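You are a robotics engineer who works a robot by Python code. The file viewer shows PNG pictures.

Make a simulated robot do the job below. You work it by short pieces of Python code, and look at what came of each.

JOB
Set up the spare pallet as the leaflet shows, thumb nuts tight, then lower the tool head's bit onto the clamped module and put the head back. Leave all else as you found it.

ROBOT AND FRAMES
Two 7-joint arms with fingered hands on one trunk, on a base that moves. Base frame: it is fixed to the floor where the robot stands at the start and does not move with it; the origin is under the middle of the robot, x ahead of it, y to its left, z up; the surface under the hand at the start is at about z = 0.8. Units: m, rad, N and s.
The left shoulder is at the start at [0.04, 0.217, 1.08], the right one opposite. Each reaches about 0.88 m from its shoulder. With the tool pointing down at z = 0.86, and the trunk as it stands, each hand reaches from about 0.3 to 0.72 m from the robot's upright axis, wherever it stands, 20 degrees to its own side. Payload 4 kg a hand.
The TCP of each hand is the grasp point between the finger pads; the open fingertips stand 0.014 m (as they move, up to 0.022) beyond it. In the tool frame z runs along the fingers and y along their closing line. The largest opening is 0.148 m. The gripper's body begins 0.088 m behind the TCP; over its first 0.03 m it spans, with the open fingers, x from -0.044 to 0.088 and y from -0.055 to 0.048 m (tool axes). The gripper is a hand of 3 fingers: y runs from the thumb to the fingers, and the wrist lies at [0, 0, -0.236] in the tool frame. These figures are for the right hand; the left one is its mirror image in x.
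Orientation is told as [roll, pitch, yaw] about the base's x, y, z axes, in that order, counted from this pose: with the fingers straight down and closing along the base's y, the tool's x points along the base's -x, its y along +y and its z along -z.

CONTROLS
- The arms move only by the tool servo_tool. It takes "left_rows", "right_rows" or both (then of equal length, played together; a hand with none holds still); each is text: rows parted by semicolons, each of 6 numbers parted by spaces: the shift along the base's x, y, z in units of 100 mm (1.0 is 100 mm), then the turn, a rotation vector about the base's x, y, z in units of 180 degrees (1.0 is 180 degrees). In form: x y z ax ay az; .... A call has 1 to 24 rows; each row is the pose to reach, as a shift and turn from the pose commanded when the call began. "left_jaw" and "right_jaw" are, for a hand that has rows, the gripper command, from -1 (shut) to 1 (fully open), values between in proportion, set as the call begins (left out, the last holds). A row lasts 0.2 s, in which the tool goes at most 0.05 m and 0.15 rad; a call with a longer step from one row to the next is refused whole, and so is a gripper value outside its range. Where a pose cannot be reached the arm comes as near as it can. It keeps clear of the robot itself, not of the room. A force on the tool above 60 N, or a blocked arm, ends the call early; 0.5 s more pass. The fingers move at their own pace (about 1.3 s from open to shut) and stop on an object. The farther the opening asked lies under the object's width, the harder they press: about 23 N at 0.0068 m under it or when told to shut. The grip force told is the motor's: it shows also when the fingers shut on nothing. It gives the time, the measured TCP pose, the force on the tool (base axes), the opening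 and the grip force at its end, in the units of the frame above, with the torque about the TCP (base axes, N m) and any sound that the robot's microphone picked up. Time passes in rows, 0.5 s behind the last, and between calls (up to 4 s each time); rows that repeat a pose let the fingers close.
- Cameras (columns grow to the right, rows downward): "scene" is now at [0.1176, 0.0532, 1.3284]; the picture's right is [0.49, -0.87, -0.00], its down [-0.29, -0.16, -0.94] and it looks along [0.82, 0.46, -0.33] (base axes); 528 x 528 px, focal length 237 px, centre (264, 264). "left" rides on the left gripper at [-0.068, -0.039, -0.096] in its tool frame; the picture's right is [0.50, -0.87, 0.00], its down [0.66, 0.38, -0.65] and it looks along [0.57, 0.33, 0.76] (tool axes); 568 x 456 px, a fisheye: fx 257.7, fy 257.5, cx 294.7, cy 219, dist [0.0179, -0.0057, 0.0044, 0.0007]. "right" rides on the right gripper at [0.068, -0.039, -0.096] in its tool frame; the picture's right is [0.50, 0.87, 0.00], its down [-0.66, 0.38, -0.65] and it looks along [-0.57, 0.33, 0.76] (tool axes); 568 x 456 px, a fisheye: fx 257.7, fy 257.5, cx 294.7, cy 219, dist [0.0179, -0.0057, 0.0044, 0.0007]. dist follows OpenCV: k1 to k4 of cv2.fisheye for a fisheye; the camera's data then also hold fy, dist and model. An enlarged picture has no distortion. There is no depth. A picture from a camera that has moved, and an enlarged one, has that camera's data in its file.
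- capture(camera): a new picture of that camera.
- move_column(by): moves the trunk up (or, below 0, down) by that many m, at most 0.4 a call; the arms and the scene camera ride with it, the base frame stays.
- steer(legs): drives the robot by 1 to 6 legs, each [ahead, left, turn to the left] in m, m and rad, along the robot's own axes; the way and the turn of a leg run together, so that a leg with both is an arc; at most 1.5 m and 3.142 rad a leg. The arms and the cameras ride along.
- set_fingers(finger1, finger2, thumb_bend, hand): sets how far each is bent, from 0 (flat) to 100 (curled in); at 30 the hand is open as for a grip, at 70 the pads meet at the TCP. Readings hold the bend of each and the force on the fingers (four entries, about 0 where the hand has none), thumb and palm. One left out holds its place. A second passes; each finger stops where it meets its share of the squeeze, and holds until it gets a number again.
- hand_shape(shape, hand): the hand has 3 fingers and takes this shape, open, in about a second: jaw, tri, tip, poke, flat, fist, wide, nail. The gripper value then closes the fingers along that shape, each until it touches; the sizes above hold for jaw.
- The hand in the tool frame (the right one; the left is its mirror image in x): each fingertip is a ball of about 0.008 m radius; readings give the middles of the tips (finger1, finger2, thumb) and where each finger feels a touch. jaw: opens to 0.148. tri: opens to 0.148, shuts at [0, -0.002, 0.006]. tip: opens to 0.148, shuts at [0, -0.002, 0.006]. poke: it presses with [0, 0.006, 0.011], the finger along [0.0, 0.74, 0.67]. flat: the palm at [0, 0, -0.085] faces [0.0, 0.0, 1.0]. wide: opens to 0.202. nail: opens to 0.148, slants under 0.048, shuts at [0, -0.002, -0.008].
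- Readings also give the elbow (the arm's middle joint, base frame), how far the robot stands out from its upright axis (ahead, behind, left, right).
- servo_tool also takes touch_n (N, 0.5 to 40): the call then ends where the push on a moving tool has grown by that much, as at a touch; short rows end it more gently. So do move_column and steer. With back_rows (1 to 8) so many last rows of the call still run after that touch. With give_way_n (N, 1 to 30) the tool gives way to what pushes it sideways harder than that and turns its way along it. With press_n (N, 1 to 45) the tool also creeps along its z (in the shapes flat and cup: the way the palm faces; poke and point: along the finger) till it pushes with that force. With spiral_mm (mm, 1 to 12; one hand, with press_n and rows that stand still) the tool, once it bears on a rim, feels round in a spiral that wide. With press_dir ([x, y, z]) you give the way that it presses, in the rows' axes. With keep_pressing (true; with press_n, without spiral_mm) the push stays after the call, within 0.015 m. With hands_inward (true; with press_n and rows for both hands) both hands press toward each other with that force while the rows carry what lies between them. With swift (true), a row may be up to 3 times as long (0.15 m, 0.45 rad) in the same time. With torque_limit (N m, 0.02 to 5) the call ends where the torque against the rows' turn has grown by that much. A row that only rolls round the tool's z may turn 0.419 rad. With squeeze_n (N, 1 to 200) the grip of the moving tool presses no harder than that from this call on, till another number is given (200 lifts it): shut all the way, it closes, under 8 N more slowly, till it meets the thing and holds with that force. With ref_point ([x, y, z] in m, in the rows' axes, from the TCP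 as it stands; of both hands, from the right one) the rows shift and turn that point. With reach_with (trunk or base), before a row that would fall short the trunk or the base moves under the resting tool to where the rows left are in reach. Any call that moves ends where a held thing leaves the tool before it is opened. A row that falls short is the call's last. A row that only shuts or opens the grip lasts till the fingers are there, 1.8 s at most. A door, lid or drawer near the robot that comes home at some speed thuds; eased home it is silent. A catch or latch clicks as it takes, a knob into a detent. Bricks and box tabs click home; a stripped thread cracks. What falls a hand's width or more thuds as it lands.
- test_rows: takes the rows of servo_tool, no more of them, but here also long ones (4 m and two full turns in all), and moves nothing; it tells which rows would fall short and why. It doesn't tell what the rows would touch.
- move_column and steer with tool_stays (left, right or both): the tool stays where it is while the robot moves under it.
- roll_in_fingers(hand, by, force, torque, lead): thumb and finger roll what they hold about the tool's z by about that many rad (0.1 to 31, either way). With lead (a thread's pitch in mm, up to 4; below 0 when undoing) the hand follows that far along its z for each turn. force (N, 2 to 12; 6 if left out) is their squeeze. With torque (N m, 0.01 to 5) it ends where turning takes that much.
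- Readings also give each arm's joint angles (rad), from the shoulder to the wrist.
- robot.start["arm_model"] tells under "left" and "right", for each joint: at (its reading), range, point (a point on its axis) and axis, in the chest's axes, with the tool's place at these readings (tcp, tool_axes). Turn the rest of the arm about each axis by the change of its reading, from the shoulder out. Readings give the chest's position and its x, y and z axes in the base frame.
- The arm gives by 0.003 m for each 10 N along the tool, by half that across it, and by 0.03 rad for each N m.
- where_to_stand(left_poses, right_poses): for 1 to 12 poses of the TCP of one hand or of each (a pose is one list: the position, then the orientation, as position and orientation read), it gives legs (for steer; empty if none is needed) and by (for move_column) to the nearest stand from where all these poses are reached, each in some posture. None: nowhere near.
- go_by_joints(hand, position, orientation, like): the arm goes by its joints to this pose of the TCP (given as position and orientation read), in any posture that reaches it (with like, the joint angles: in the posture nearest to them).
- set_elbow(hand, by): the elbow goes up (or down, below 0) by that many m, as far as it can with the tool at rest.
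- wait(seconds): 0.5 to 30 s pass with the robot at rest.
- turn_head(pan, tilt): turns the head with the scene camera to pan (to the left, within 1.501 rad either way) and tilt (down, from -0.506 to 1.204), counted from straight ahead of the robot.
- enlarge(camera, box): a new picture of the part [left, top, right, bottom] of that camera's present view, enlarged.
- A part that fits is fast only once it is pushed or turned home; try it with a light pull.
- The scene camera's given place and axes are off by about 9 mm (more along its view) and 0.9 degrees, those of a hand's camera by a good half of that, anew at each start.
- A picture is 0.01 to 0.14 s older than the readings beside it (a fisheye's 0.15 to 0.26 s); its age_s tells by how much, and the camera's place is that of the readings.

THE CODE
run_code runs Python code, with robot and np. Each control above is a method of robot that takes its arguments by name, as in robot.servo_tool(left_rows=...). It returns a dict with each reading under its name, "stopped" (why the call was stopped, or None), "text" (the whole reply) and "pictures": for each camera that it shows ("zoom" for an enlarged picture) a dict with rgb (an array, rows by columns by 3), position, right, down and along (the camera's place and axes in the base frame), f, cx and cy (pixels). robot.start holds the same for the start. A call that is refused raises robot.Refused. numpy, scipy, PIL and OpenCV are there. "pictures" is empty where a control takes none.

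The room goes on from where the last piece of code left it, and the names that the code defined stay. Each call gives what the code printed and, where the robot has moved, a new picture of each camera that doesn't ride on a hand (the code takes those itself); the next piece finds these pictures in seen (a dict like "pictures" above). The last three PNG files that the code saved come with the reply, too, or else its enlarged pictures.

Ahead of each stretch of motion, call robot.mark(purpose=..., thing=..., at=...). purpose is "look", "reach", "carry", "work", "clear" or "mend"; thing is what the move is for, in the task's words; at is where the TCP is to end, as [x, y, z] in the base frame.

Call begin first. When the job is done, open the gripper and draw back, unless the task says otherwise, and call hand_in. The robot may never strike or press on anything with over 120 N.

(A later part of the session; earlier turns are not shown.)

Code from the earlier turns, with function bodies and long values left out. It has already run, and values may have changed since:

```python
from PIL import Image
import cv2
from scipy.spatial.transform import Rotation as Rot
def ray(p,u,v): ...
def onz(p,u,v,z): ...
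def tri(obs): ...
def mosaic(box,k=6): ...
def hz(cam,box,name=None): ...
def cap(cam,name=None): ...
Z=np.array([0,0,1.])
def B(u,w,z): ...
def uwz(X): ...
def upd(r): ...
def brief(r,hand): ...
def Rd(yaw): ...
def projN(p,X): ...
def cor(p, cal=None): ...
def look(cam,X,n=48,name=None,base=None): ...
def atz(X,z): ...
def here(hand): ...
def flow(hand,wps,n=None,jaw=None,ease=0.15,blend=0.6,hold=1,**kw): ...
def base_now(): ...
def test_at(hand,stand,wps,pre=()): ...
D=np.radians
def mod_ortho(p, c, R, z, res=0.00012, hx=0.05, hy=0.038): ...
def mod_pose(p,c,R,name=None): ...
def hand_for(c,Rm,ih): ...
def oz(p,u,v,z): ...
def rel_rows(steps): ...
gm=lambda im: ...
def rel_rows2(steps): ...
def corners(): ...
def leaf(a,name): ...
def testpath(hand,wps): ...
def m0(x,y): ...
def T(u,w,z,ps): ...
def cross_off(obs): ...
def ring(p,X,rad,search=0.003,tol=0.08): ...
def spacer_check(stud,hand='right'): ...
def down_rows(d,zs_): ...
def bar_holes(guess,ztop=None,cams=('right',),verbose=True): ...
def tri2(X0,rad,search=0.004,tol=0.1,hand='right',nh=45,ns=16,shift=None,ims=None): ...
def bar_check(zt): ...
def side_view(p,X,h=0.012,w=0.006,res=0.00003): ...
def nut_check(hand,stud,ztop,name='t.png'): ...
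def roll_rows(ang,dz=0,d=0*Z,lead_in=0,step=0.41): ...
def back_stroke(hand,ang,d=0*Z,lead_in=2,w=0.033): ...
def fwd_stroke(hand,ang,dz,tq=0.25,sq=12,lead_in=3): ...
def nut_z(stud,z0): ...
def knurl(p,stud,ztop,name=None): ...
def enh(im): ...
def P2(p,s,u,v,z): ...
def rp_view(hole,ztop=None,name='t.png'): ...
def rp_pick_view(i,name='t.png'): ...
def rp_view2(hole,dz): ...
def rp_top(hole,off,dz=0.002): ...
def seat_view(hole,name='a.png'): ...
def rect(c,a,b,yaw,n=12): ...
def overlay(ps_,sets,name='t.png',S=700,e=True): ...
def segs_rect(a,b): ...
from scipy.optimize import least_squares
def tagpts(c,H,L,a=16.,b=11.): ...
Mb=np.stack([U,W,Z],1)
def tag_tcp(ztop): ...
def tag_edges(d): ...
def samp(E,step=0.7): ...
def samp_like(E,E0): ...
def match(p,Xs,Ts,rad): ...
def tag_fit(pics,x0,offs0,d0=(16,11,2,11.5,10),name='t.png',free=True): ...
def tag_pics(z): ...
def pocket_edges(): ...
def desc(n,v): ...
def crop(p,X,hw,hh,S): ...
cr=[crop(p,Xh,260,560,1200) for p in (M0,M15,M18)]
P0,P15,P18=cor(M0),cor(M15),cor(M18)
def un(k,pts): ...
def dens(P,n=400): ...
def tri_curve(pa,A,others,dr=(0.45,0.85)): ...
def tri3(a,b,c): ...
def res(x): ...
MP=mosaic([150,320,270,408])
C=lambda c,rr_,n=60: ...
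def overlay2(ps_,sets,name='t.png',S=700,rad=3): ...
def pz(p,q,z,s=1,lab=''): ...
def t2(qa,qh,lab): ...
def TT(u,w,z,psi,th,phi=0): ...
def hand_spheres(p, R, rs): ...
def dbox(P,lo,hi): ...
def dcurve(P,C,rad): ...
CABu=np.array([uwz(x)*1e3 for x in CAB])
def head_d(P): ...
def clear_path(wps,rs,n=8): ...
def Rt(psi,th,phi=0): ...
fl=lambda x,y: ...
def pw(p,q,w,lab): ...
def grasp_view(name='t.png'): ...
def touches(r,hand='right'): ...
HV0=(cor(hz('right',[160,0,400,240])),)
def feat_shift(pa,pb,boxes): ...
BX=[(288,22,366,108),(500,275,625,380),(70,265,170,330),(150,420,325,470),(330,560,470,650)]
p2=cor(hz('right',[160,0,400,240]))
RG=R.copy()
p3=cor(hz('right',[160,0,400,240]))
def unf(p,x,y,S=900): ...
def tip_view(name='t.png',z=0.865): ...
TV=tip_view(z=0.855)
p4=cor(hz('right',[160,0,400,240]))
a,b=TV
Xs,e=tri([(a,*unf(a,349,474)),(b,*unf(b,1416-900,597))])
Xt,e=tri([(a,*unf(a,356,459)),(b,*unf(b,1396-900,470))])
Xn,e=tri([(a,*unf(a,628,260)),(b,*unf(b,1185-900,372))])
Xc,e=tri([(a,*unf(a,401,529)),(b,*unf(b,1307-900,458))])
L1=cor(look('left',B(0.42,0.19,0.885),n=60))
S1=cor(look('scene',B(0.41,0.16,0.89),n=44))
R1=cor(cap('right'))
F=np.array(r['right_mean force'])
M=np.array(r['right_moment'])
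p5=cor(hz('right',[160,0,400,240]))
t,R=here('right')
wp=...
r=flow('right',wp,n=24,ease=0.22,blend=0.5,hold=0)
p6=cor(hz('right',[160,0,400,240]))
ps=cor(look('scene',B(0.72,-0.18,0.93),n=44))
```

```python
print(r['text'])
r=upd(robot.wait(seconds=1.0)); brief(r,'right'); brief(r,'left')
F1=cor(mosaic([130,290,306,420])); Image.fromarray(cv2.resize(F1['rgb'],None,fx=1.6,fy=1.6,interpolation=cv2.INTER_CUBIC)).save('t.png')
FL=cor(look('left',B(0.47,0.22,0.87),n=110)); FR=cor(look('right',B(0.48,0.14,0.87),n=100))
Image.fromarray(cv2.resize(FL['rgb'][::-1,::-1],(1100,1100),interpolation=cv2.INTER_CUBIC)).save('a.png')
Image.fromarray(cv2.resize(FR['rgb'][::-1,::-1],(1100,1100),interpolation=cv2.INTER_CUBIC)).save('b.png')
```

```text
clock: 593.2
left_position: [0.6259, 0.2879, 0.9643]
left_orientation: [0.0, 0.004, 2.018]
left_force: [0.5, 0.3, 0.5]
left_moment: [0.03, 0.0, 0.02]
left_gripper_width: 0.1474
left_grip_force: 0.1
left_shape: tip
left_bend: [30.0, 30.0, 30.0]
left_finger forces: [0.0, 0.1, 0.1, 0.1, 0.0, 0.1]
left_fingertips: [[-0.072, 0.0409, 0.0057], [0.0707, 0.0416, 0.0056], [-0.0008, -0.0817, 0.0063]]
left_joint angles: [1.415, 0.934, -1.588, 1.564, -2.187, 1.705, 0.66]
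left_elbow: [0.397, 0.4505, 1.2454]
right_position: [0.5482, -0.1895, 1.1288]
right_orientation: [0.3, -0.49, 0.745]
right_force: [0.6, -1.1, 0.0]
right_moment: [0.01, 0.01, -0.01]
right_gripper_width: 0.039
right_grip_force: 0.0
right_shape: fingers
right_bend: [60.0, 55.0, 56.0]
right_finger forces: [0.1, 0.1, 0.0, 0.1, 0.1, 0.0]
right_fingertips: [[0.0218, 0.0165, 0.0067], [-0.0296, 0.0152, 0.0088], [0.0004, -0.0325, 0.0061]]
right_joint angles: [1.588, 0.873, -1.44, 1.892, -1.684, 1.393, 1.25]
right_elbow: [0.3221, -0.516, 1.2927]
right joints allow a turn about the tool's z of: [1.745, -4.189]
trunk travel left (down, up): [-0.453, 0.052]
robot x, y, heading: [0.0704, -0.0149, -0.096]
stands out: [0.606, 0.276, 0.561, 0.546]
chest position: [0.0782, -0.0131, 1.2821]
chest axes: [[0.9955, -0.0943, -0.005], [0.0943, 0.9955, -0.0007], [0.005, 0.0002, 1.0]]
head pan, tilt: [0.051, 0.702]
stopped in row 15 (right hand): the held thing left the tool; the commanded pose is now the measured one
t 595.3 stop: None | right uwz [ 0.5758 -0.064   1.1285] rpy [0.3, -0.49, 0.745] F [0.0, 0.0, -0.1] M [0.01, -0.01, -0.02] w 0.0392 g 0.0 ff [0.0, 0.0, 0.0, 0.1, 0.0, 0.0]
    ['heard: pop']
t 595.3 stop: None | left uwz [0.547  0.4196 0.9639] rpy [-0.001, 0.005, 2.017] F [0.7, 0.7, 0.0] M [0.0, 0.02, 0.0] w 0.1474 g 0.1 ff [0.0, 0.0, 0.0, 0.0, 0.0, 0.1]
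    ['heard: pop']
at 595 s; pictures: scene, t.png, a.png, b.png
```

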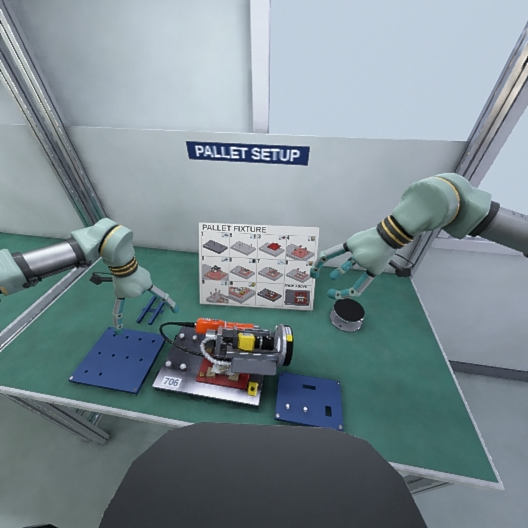

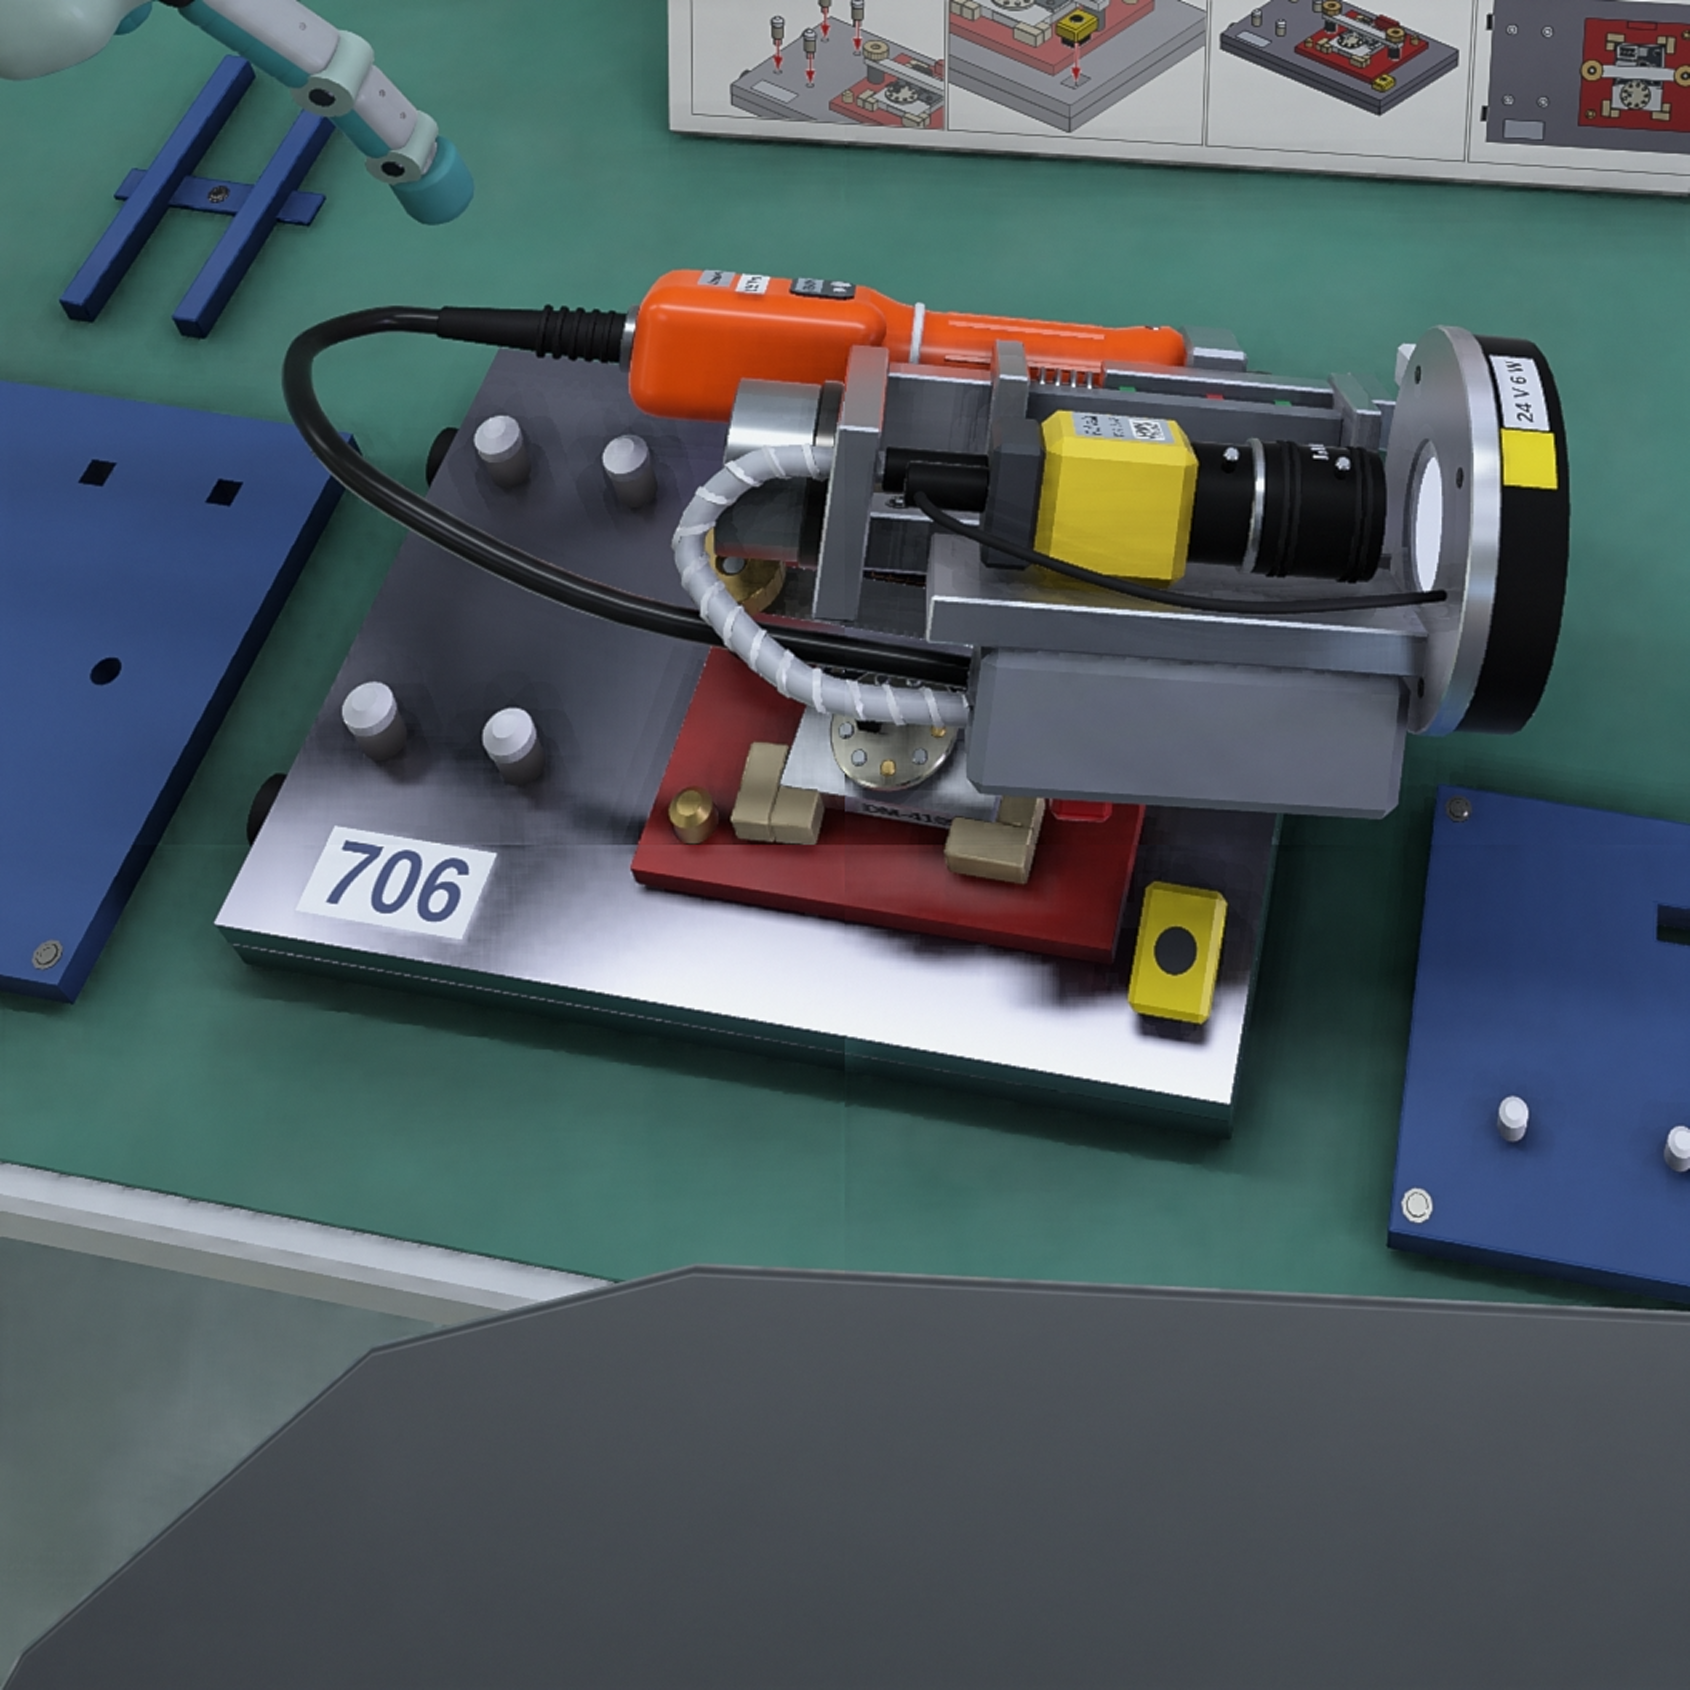

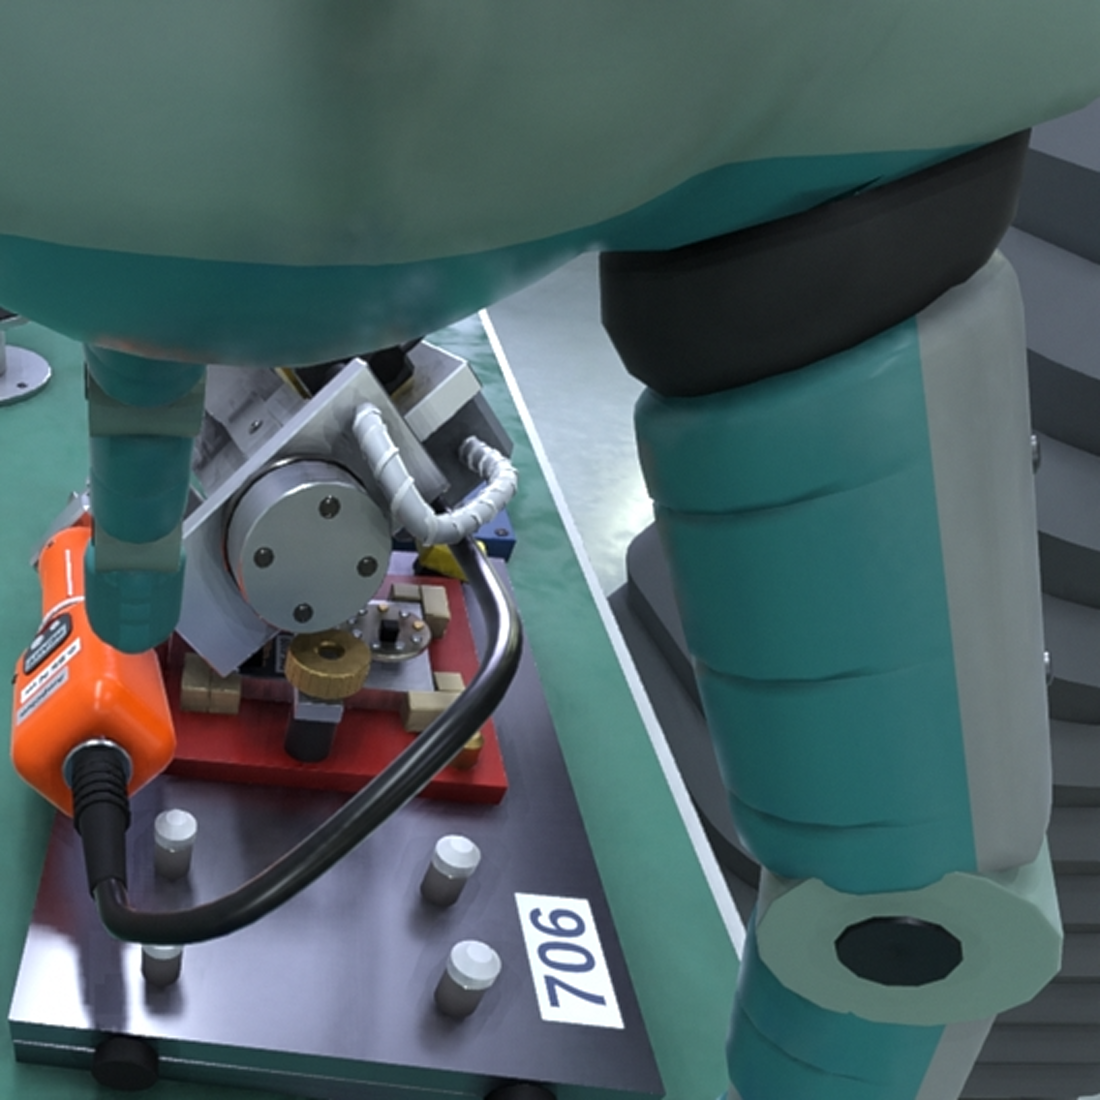

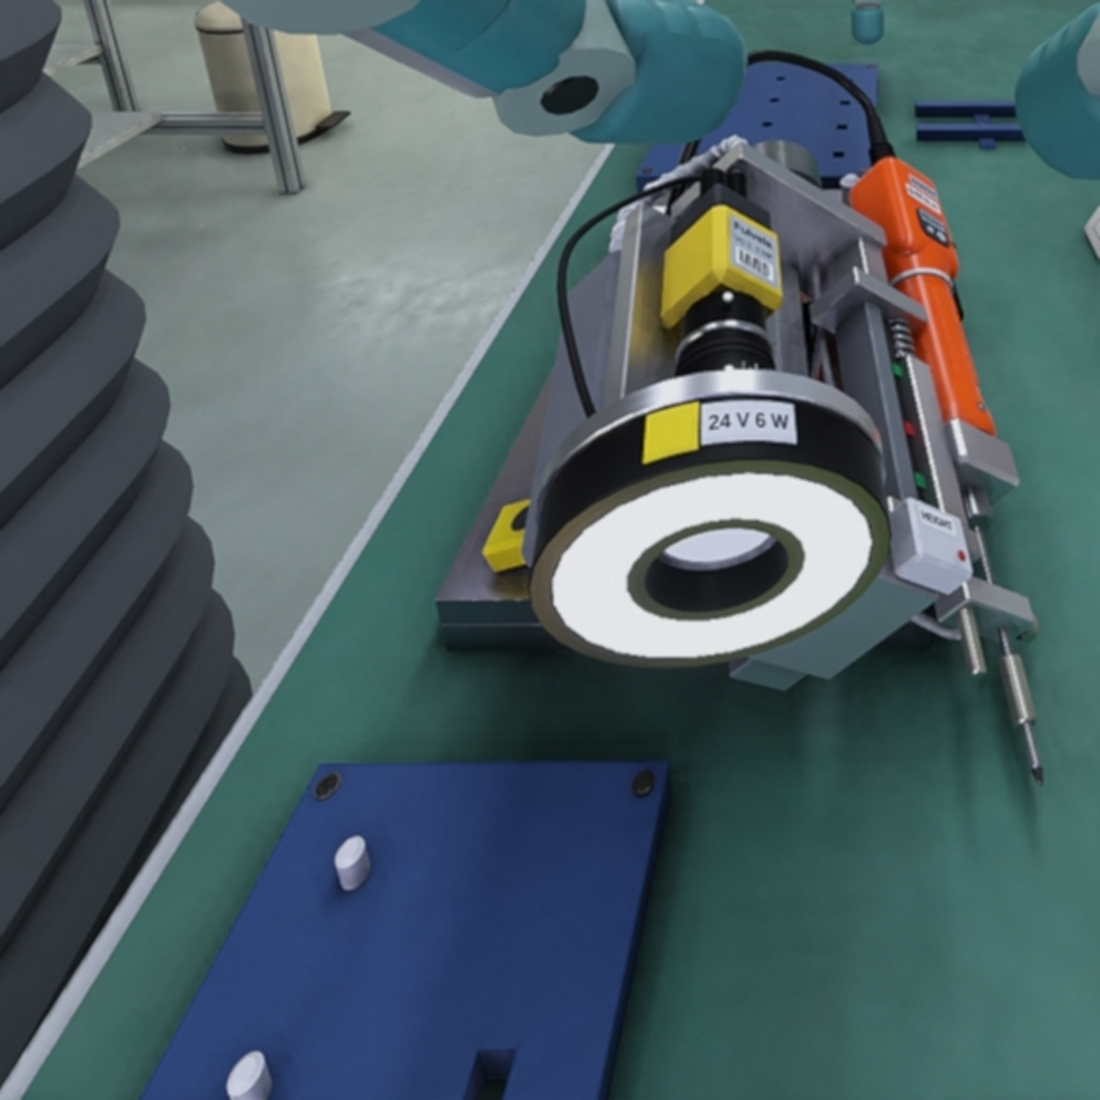

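```python
r=upd(robot.wait(seconds=1.0)); brief(r,'right')
F2=cor(mosaic([130,290,306,420])); Image.fromarray(cv2.resize(F2['rgb'][100:800],None,fx=1.8,fy=1.8,interpolation=cv2.INTER_CUBIC)).save('t.png')
d=np.abs(cv2.GaussianBlur(F2['rgb'].astype(np.float32),(0,0),2)-cv2.GaussianBlur(F1['rgb'].astype(np.float32),(0,0),2)).mean(2); print(d.max(),(d>20).sum())
FL=cor(look('left',B(0.47,0.22,0.87),n=110)); FR=cor(look('right',B(0.48,0.14,0.87),n=100))
Image.fromarray(np.hstack([cv2.resize(x['rgb'][::-1,::-1],(950,950),interpolation=cv2.INTER_CUBIC) for x in (FL,FR)])).save('a.png')
```

```text
t 596.3 stop: None | right uwz [ 0.5758 -0.0641  1.1285] rpy [0.3, -0.49, 0.745] F [-0.2, 0.0, -0.5] M [0.01, 0.0, -0.01] w 0.0392 g 0.0 ff [0.1, 0.0, 0.0, 0.1, 0.0, 0.2]
13.050934 0
at 596 s; pictures: scene, t.png, a.png
```

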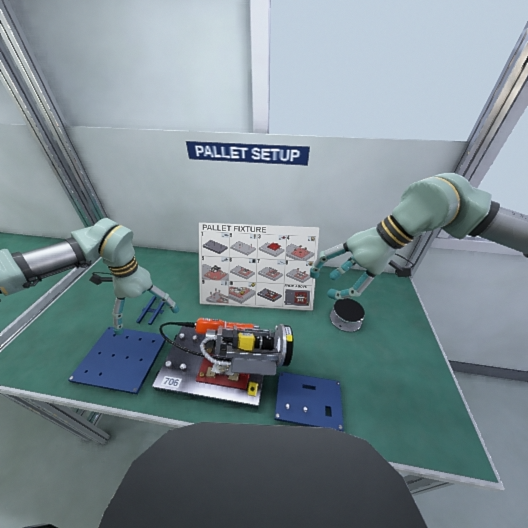

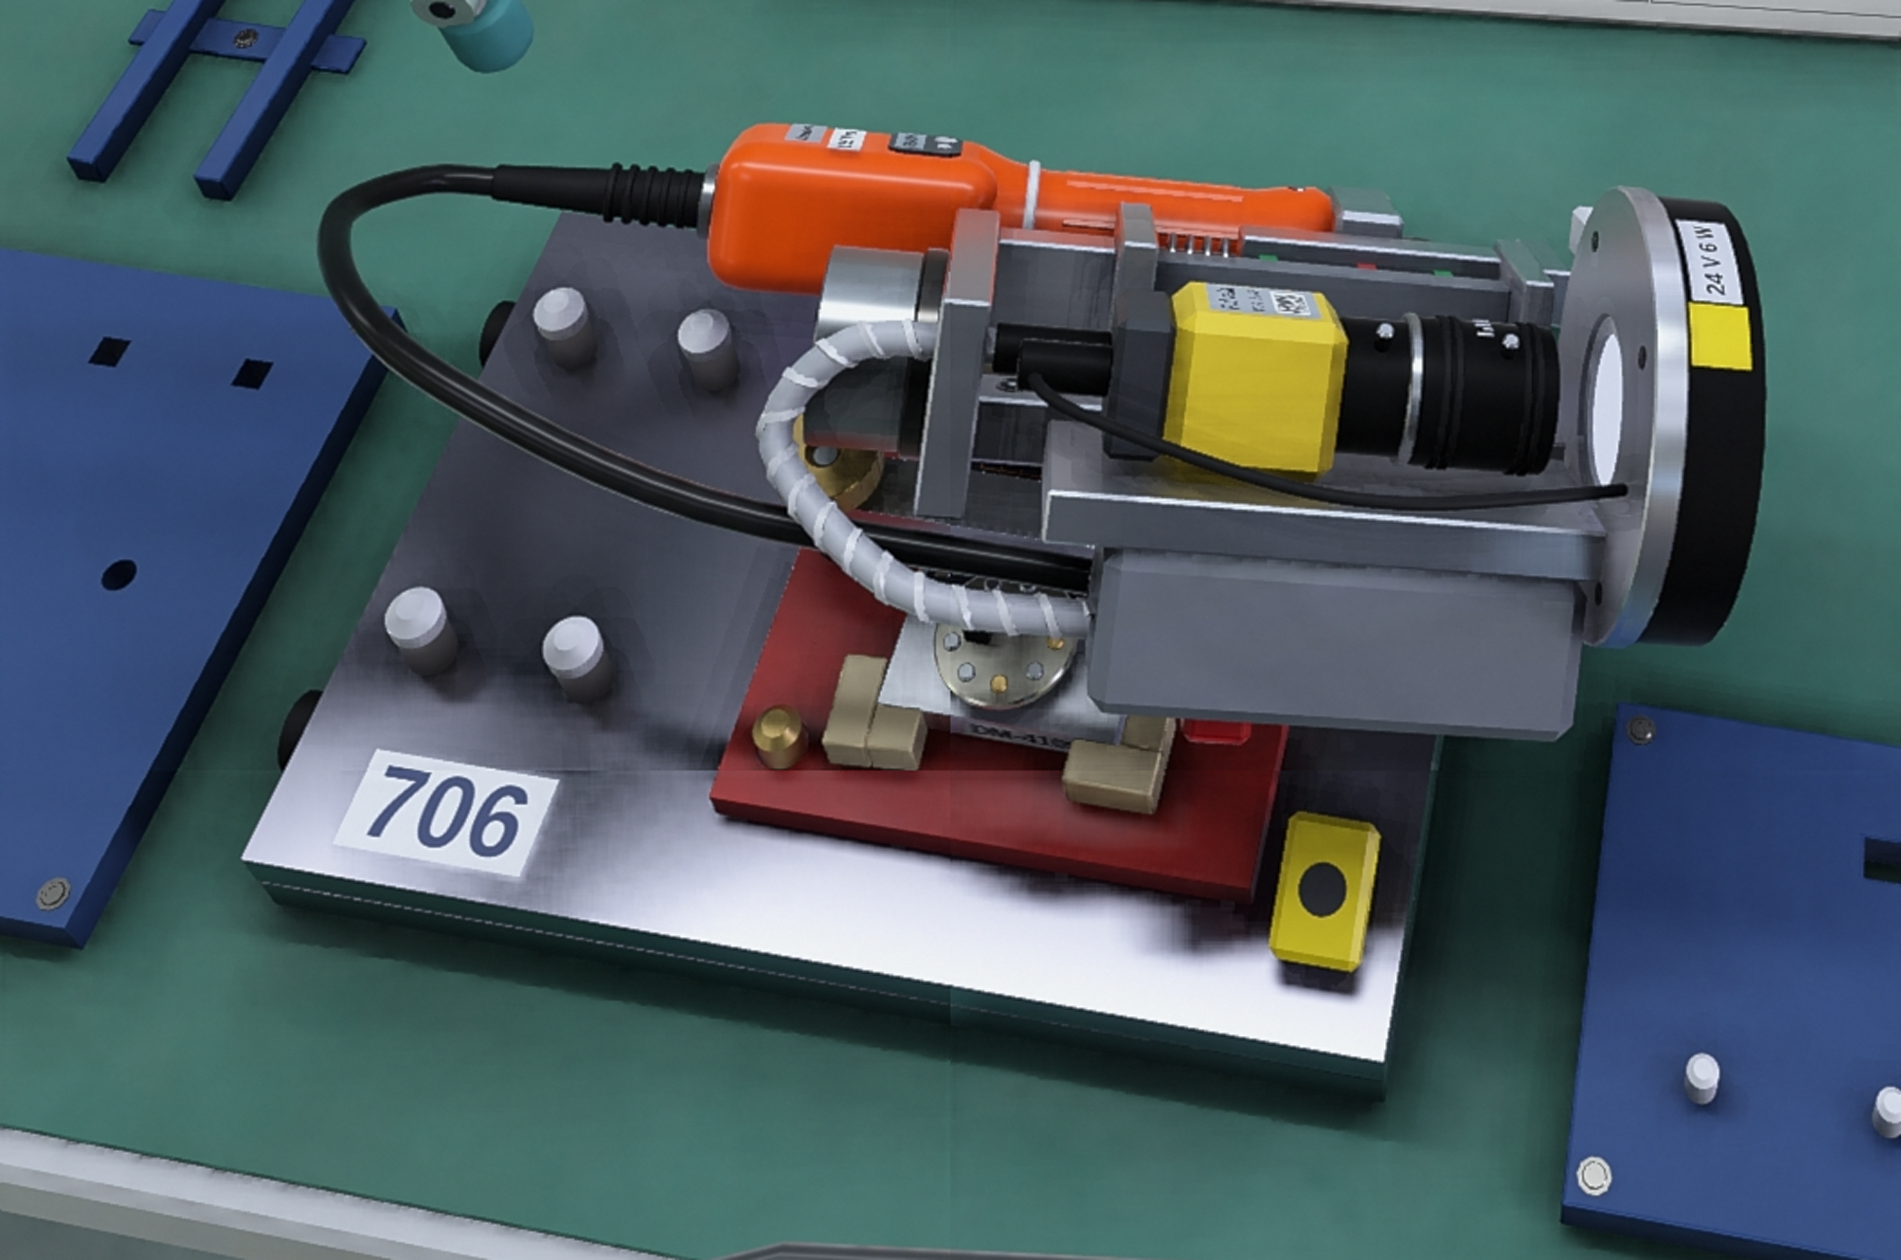

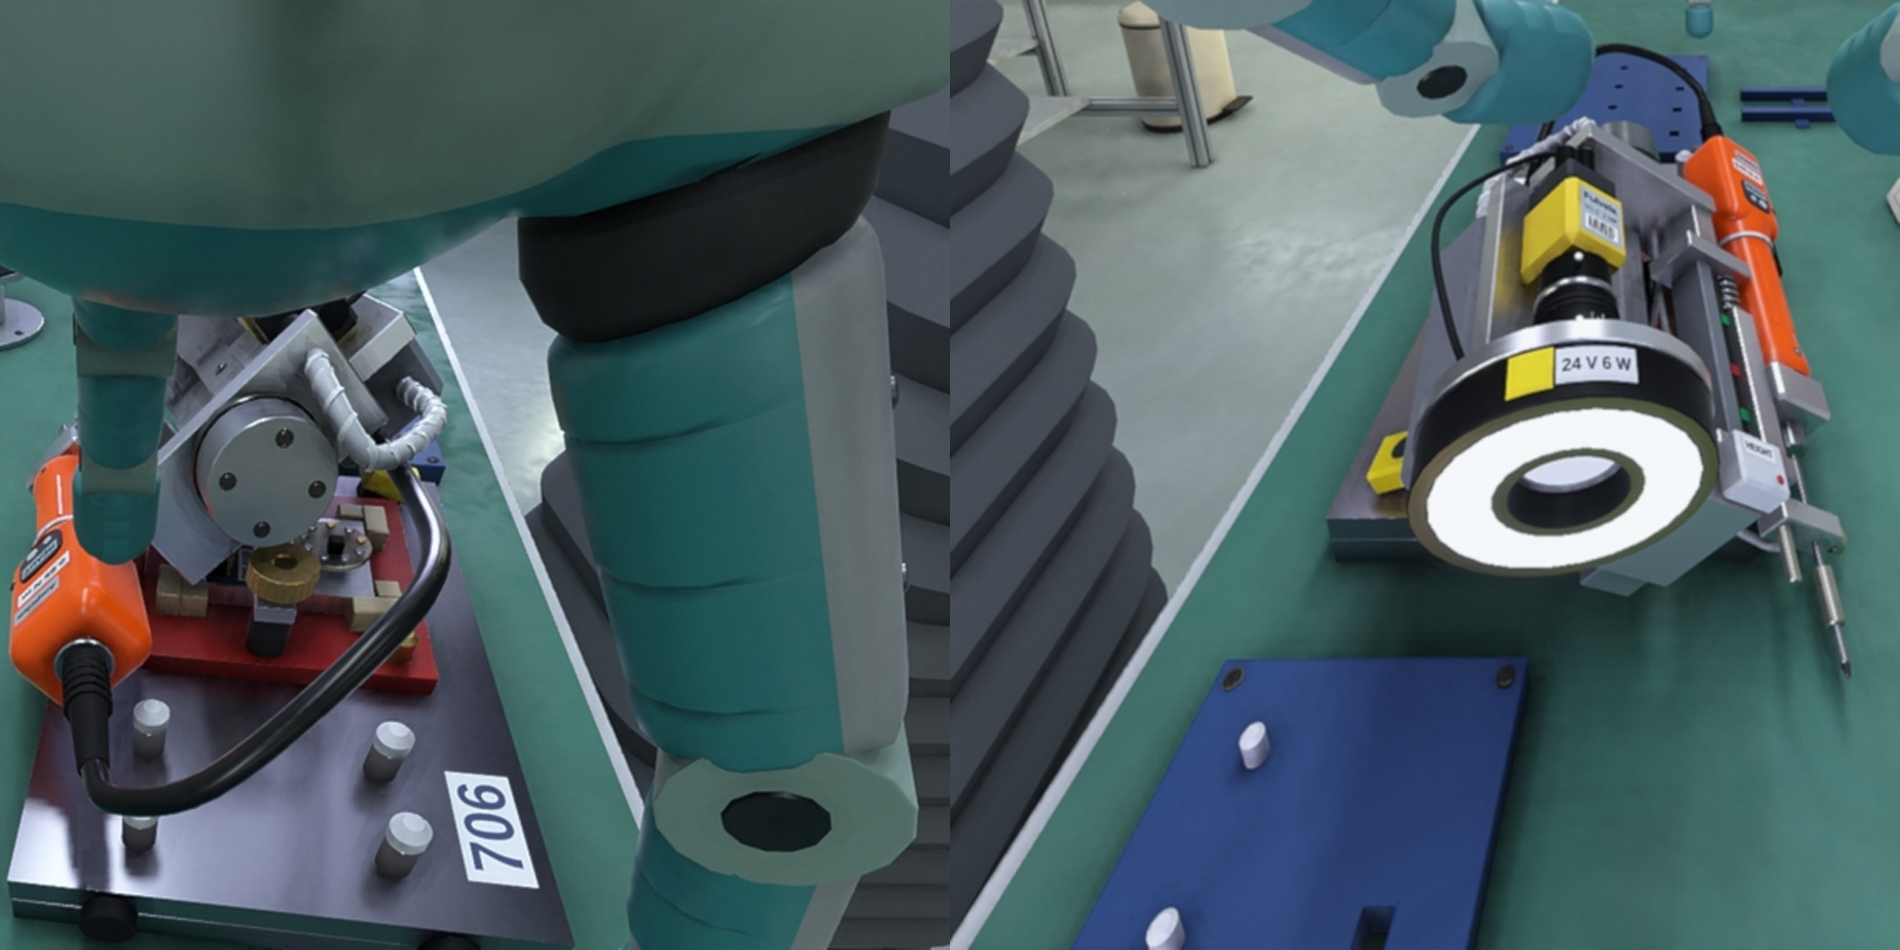

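```python
H0=np.array([734.3,-177,950.])
f2=lambda x,y:(x/1.8,y/1.8+100)
OBS=[(F2,f2(948,302),(688.1,-203.5,1043.3)),(F2,f2(993,305),(688.2,-203.8,1033.3)),(F2,f2(917,513),(687.6,-152,1043.3)),(F2,f2(958,208),(785,-202.5,1043.3)),(F2,f2(1049,492),(660.1,-170.8,1012.7)),(F2,f2(1642,357),(645.8,-215.4,881.2)),(F2,f2(1622,491),(645.5,-184.6,882.7)),(F2,f2(1298,188),(824.7,-208.3,938.2)),(F2,f2(710,203),(820,-191,1114)),
(FR,unf(FR,1848-950,676,950),(819.7,-189.3,819)),(FR,unf(FR,1799-950,352,950),(824.7,-208.3,938.2)),
(FL,unf(FL,312,310,950),(688.1,-203.5,1043.3)),(FL,unf(FL,195,585,950),(785,-150.9,1043.7)),(FL,unf(FL,272.5,483.5,950),(734.3,-176.9,1073.5))]
def head_tf(x):
    Rr=Rot.from_rotvec(x[3:6]).as_matrix(); return lambda P:(np.array(P,float)-H0)@Rr.T+x[:3]
def Bm(P): P=np.atleast_2d(P); return (P/1e3)@Mb.T
def fit_head(OBS,x0):
    def res(x):
        f=head_tf(x); return np.concatenate([(projN(p,Bm(f(P)))[0]-q)/p['f']*np.linalg.norm(Bm(f(P))[0]-p['position'])*1e3 for p,q,P in OBS])
    o=least_squares(res,x0,loss='soft_l1',x_scale=[1,1,1,.01,.01,.01]); print('res mm',o.fun.round(1)); return o.x
R0_=np.array([[0.77,0,-0.64],[-0.64,0,-0.77],[0,1,0]]).T
XH=fit_head(OBS,np.r_[510,110,920,Rot.from_matrix(R0_).as_rotvec()]); HF=head_tf(XH); RH=Rot.from_rotvec(XH[3:6]).as_matrix()
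print(XH[:3].round(1)); print(RH.round(3))
RINGC=np.array([679,-191,871.])
for k,P in dict(ring=RINGC,bit=(819.7,-189.3,819),stub=(734.3,-177,1073),com=(731,-176,950),gusset=(760,-125,855),plateBL=(785,-151,1038),switch=(673.6,-110,966),driverBL=(843,-168,1113)).items(): print(k,HF(P).round(1))
print(HF(CABu).round(0)[6:])
ringpts=lambda rr_,z:[(679+rr_*np.cos(a),-191+rr_*np.sin(a),z) for a in np.linspace(0,6.283,48)]
overlay2((dict(F2,rgb=F2['rgb'][:800]),FR),[(Bm(HF(CABu)),(255,0,0)),(Bm(HF(ringpts(53,860))),(0,255,0)),(Bm(HF(ringpts(53,882))),(0,255,255))],S=800,rad=2)
```

```text
res mm [-1.   0.1 -1.7 -0.2 -0.3  1.6 -1.2  0.6  1.7 -0.8  0.7  0.1  0.3 -0.4  5.   0.4 -2.4 -1.1  0.3  0.3 -2.6 -7.9 -0.6 -0.9  0.3  1.3  0.2  0.3]
[535.9 118.1 888.5]
[[ 0.695 -0.689 -0.203]
 [ 0.287  0.007  0.958]
 [-0.659 -0.724  0.202]]
ring [523.2  26.4 919.1]
bit [630.4  17.  814.6]
stub [510.9 235.9 913.4]
com [532.9 117.1 889.9]
gusset [537.2  34.8 814.7]
plateBL [535.3 217.1 854. ]
switch [444.3 116.4 883.2]
driverBL [572.2 305.4 843.3]
[[463. 272. 926.]
 [467. 289. 930.]
 [470. 308. 937.]
 [478. 325. 939.]
 [490. 342. 937.]
 [501. 358. 931.]
 [515. 370. 922.]
 [530. 378. 911.]
 [547. 377. 898.]
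 [557. 367. 890.]
 [560. 356. 887.]]
at 596 s; pictures: t.png
```

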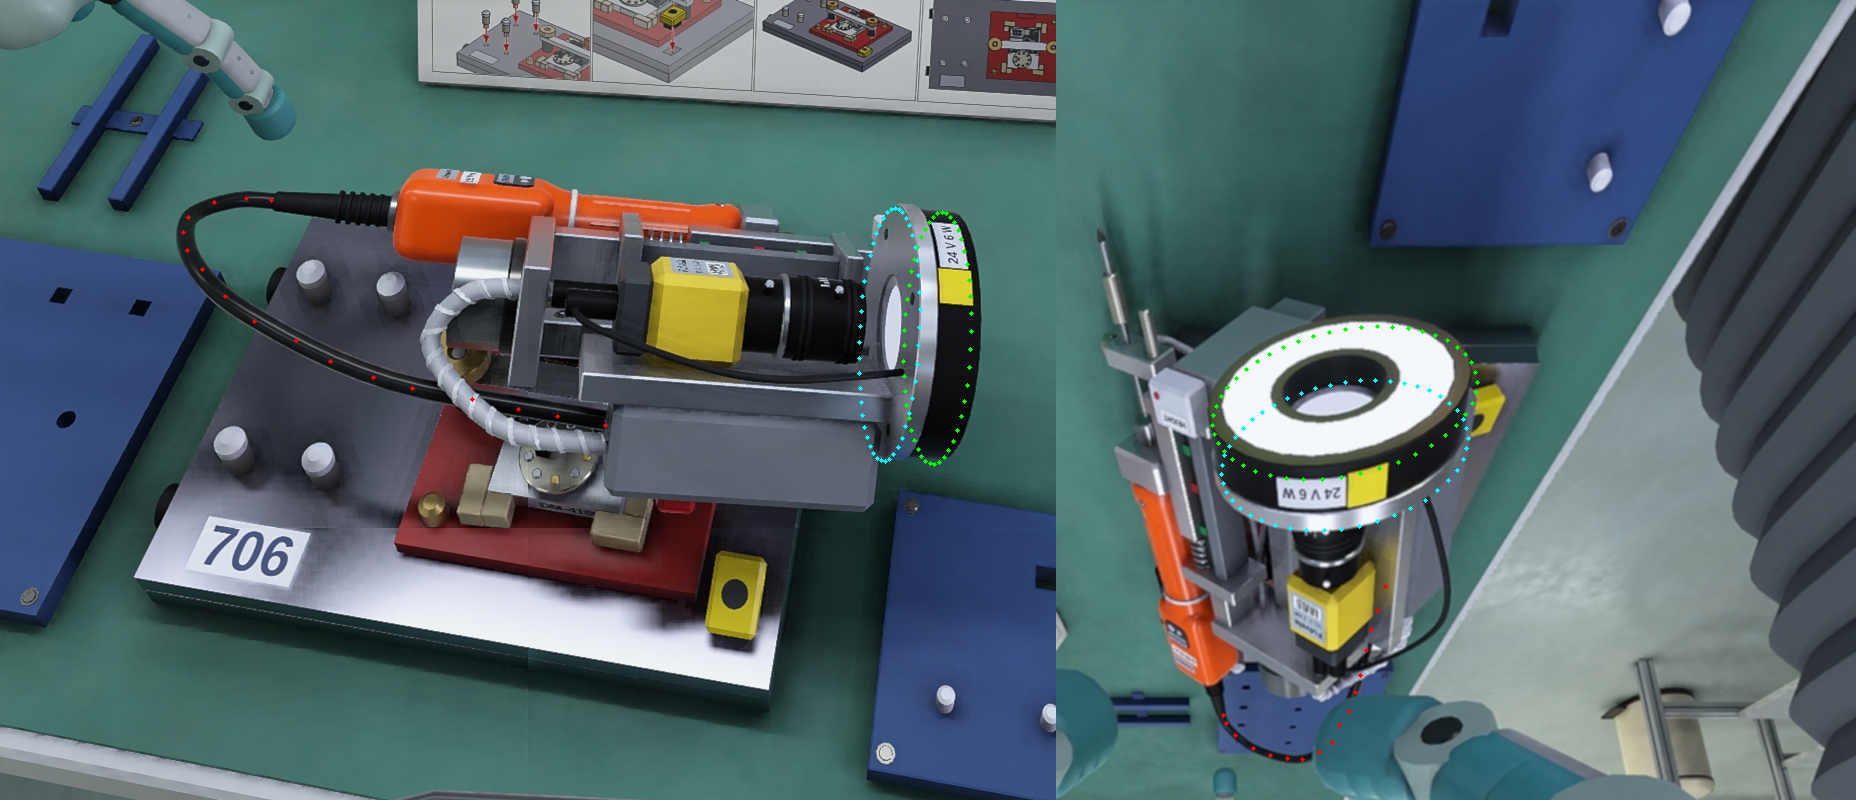

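```python
FRz=cor(look('right',B(0.56,0.03,0.83),n=44)); FLz=cor(look('left',B(0.50,0.34,0.92),n=90))
im=[enh(cv2.resize(x['rgb'][::-1,::-1],(900,900),interpolation=cv2.INTER_CUBIC)) for x in (FRz,FLz)]
Image.fromarray(np.hstack(im)).save('t.png')
Image.fromarray(np.hstack([cv2.resize(cr[1][0][620:1000,0:260],None,fx=2.2,fy=2.2,interpolation=cv2.INTER_CUBIC),cv2.resize(cr[2][0][700:1080,90:350],None,fx=2.2,fy=2.2,interpolation=cv2.INTER_CUBIC)])).save('a.png')
```

```text
at 596 s; pictures: t.png, a.png
```

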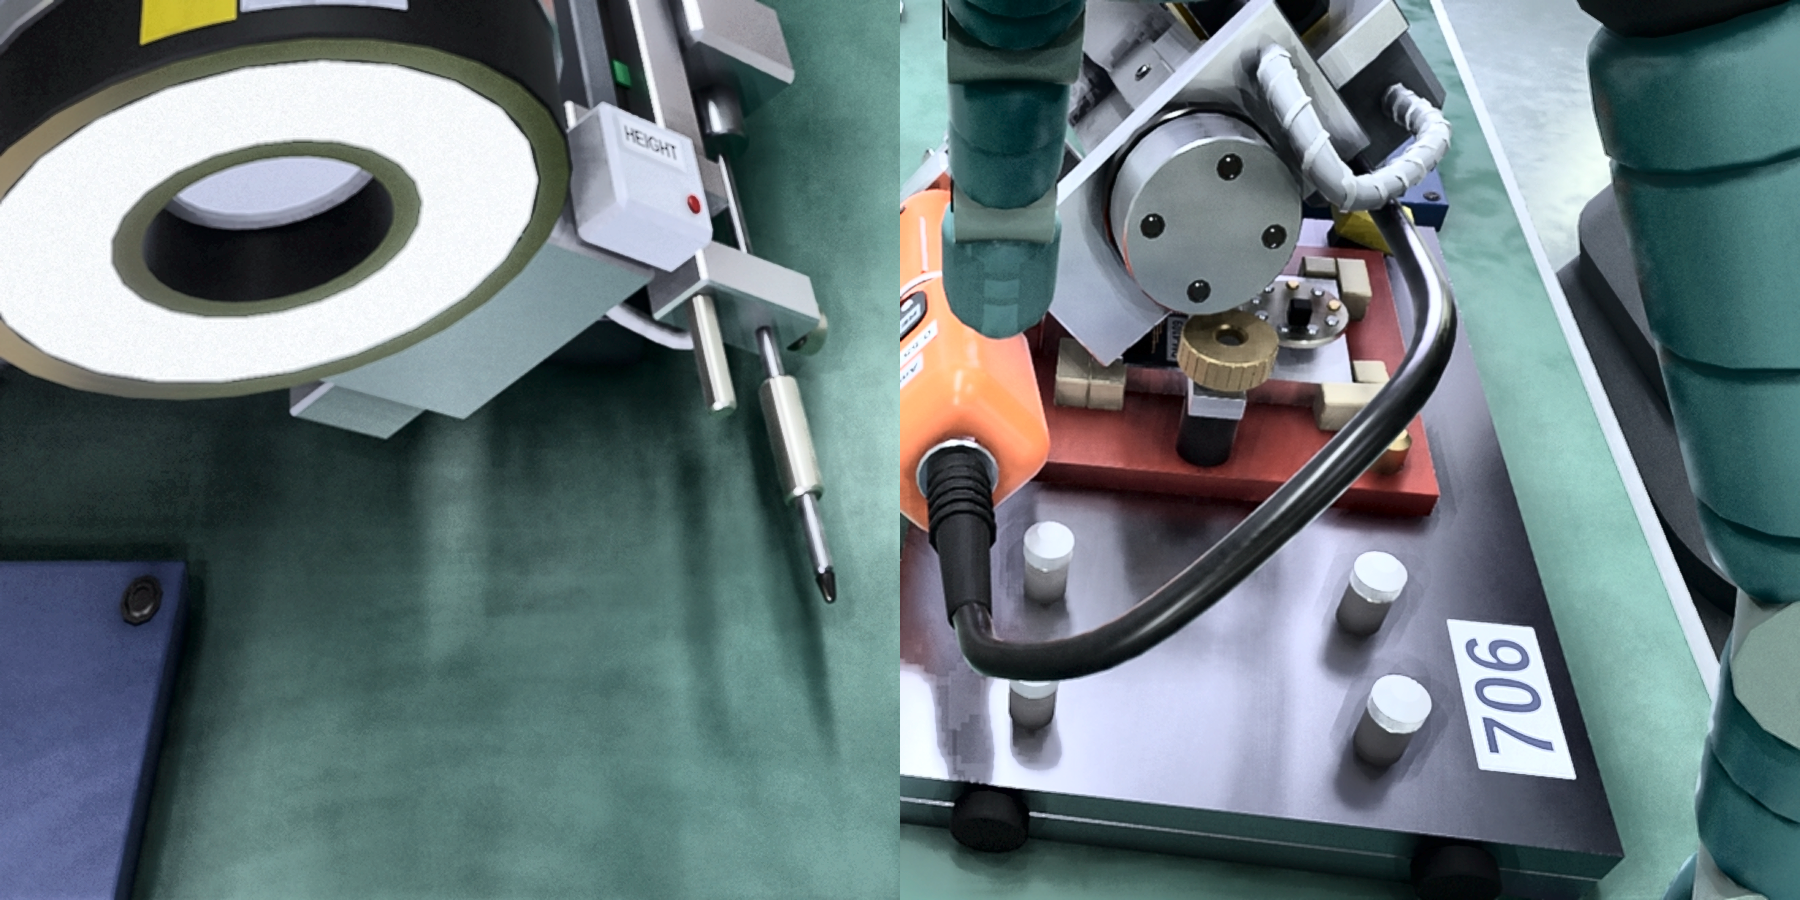

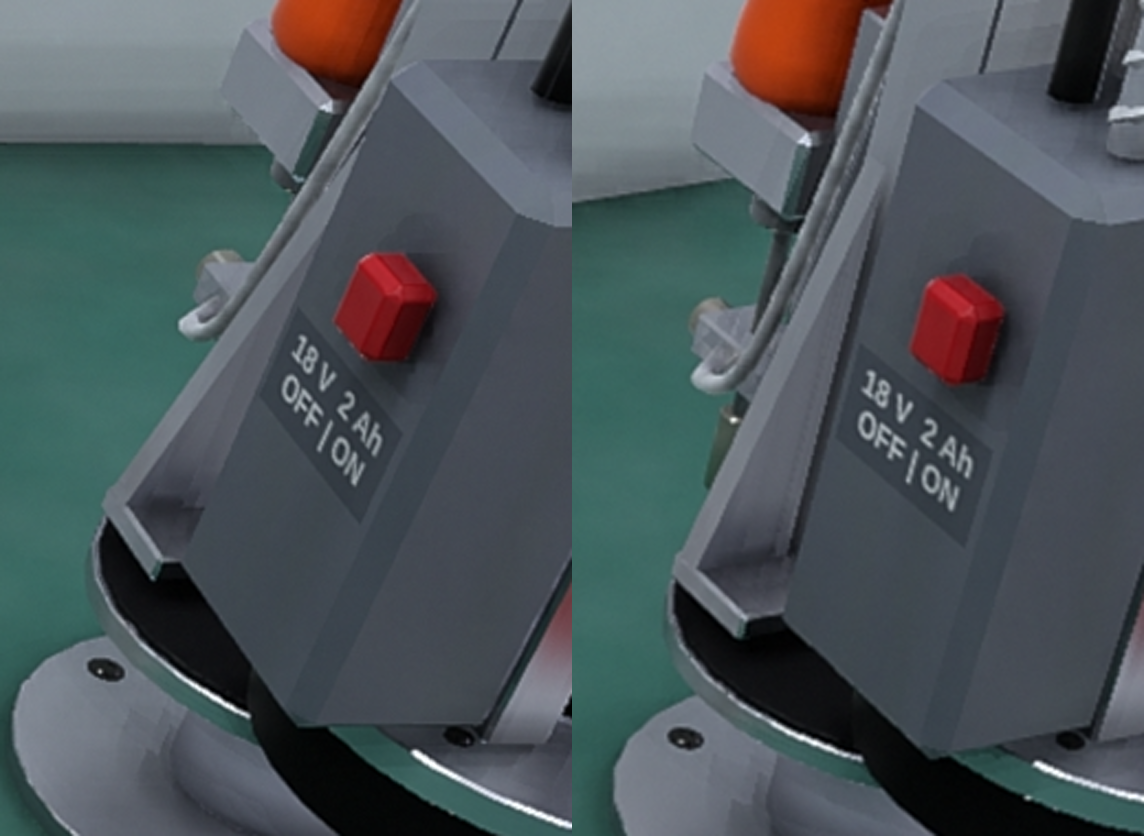

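```python
def on_head_plane(p,q,zh=855.):
    o_,v=ray(p,*q); o_=RH.T@(uwz(o_)*1e3-XH[:3])+H0; v=RH.T@uwz(v); P=o_+v*(zh-o_[2])/v[2]; return P
for nm,q in dict(g_front=(296,417),g_back=(386,438),foot_BL=(465,418),foot_BR=(650,272),g_in=(428,410),hs=(672,272),ringR=(570,190),ringL=(190,397)).items():
    P=on_head_plane(FRz,unf(FRz,*q)); print(nm,P.round(1),HF(P).round(1))
c_=lambda k,x,y:(np.array([x/2.2+(0 if k==1 else 90),y/2.2+(620 if k==1 else 700)])/cr[k][1][2]+cr[k][1][:2])
for nm,a,b,z in (('g_back',(104,508),(674-572,572),0.856),('g_front',(155,580),(740-572,637),0.856),('bat BL bot',(183,562),(783-572,620),0.888),('bat FL bot',(298,720),(922-572,750),0.888)):
    X,e=tri([(P15,*c_(1,*a)),(P18,*c_(2,*b))]); print(nm,(uwz(X)*1e3).round(1),(uwz(onz(P18,*c_(2,*b),z))*1e3).round(1))
for nm,q,z in (('pal FL',(243,859),0.8264),('pal FR',(1385,1061),0.8264),('red FL',(711,799),0.8344),('red FR',(1251,887),0.8344),('tray BL',(1617,703),0.8124),('pinC',(418,612),0.8519),('pinA',(562,305),0.8519)):
    print(nm,(uwz(onz(F2,*f2(*q),z))*1e3).round(1))
MPc=cor(MP)
for nm,q,z in (('pal FL',(7,381),0.8264),('pal FR',(651,496),0.8264),('red FL',(271,347),0.8344),('red FR',(577,401),0.8344),('tray BL',(783,295),0.8124),('pal BL',(188,21),0.8264)):
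    print('before',nm,(uwz(onz(MPc,*q,z))*1e3).round(1))
```

```text
g_front [ 726.8 -144.3  855. ] [527.4  25.1 850.6]
g_back [ 750.  -143.8  855. ] [543.3  31.8 834.9]
foot_BL [ 761.  -155.2  855. ] [558.7  34.8 835.9]
foot_BR [ 759.3 -209.5  855. ] [595.   34.  876.3]
g_in [ 751.1 -155.   855. ] [551.8  32.  842.3]
hs [ 763.7 -211.3  855. ] [599.3  35.2 874.7]
ringR [ 723.8 -223.   855. ] [579.6  23.7 909.5]
ringL [ 702.5 -143.6  855. ] [510.   18.1 866. ]
g_back [ 754.5 -133.   863.7] [ 765.4 -141.3  856. ]
g_front [ 732.5 -135.3  861.5] [ 739.8 -141.2  856. ]
bat BL bot [ 700.6 -118.1  889.8] [ 702.4 -119.6  888. ]
bat FL bot [ 668.3 -130.   878.3] [ 657.6 -120.2  888. ]
pal FL [397.8 360.  826.4]
pal FR [401.4  68.8 826.4]
red FL [428.7 247.1 834.4]
red FR [431.4 108.  834.4]
tray BL [502.1  25.  812.4]
pinC [454.2 334.2 851.9]
pinA [545.8 336.1 851.9]
before pal FL [398.3 360.  826.4]
before pal FR [401.3  69.  826.4]
before red FL [429.4 247.3 834.4]
before red FR [430.2 107.2 834.4]
before tray BL [502.5  24.6 812.4]
before pal BL [590.5 362.3 826.4]
at 596 s; pictures: none, as the robot has not moved
```

```python
print(base_now())
def RL(psi,fw=0,lf=0):
    # vertical tool turned by psi, wrist leaning toward the robot by fw and to the left by lf (deg)
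    zt=np.array([np.tan(D(fw)),-np.tan(D(lf)),-1.]); zt=B(*zt)/np.linalg.norm(zt); ax=np.cross(-Z,zt); n=np.linalg.norm(ax)
    return (np.eye(3) if n<1e-9 else Rot.from_rotvec(ax/n*np.arcsin(n)).as_matrix())@Rd(D(psi))
def TL(u,w,z,psi,fw=0,lf=0): return (B(u/1e3,w/1e3,z/1e3),RL(psi,fw,lf))
for st in ((0.072,-0.13,0.0),):
  for fw,lf in ((25,20),(20,30),(30,15),(15,15)):
    dz=45
    wps=[TL(480,328,990,60),TL(480,328,920,60),TL(520,220,1100,40,5,5),TL(560,60,1190-dz,15,fw*.7,lf*.7),TL(620,-60,1255-dz,5,fw,lf),TL(720,-187,1255-dz,0,fw,lf),TL(798,-187,1195-dz,0,fw,lf)]
    print(fw,lf,end=' '); test_at('left',st,wps)
S2=cor(cap('scene')); z=hz('scene',[400,400,528,528],'t.png')
```

```text
(array([ 0.0704, -0.0148,  0.    ]), -0.096)
25 20 (0.072, -0.13, 0.0) every row is in reach
20 30 (0.072, -0.13, 0.0) every row is in reach
30 15 (0.072, -0.13, 0.0) every row is in reach
15 15 (0.072, -0.13, 0.0) left hand would fall short: row 7 (row 7: the arm is stretched; short by 0.032 m and 0.0 rad; no clear posture reaches the last pose from here; it does with the base 0.1 m ahead and 0.0 to the left; it does with the tool turned by [-0.07, -0.506, 0.14] rad about the base axes; with reach_with the robot looks for a place from which the rows are in reach)
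at 596 s; pictures: scene, t.png
```

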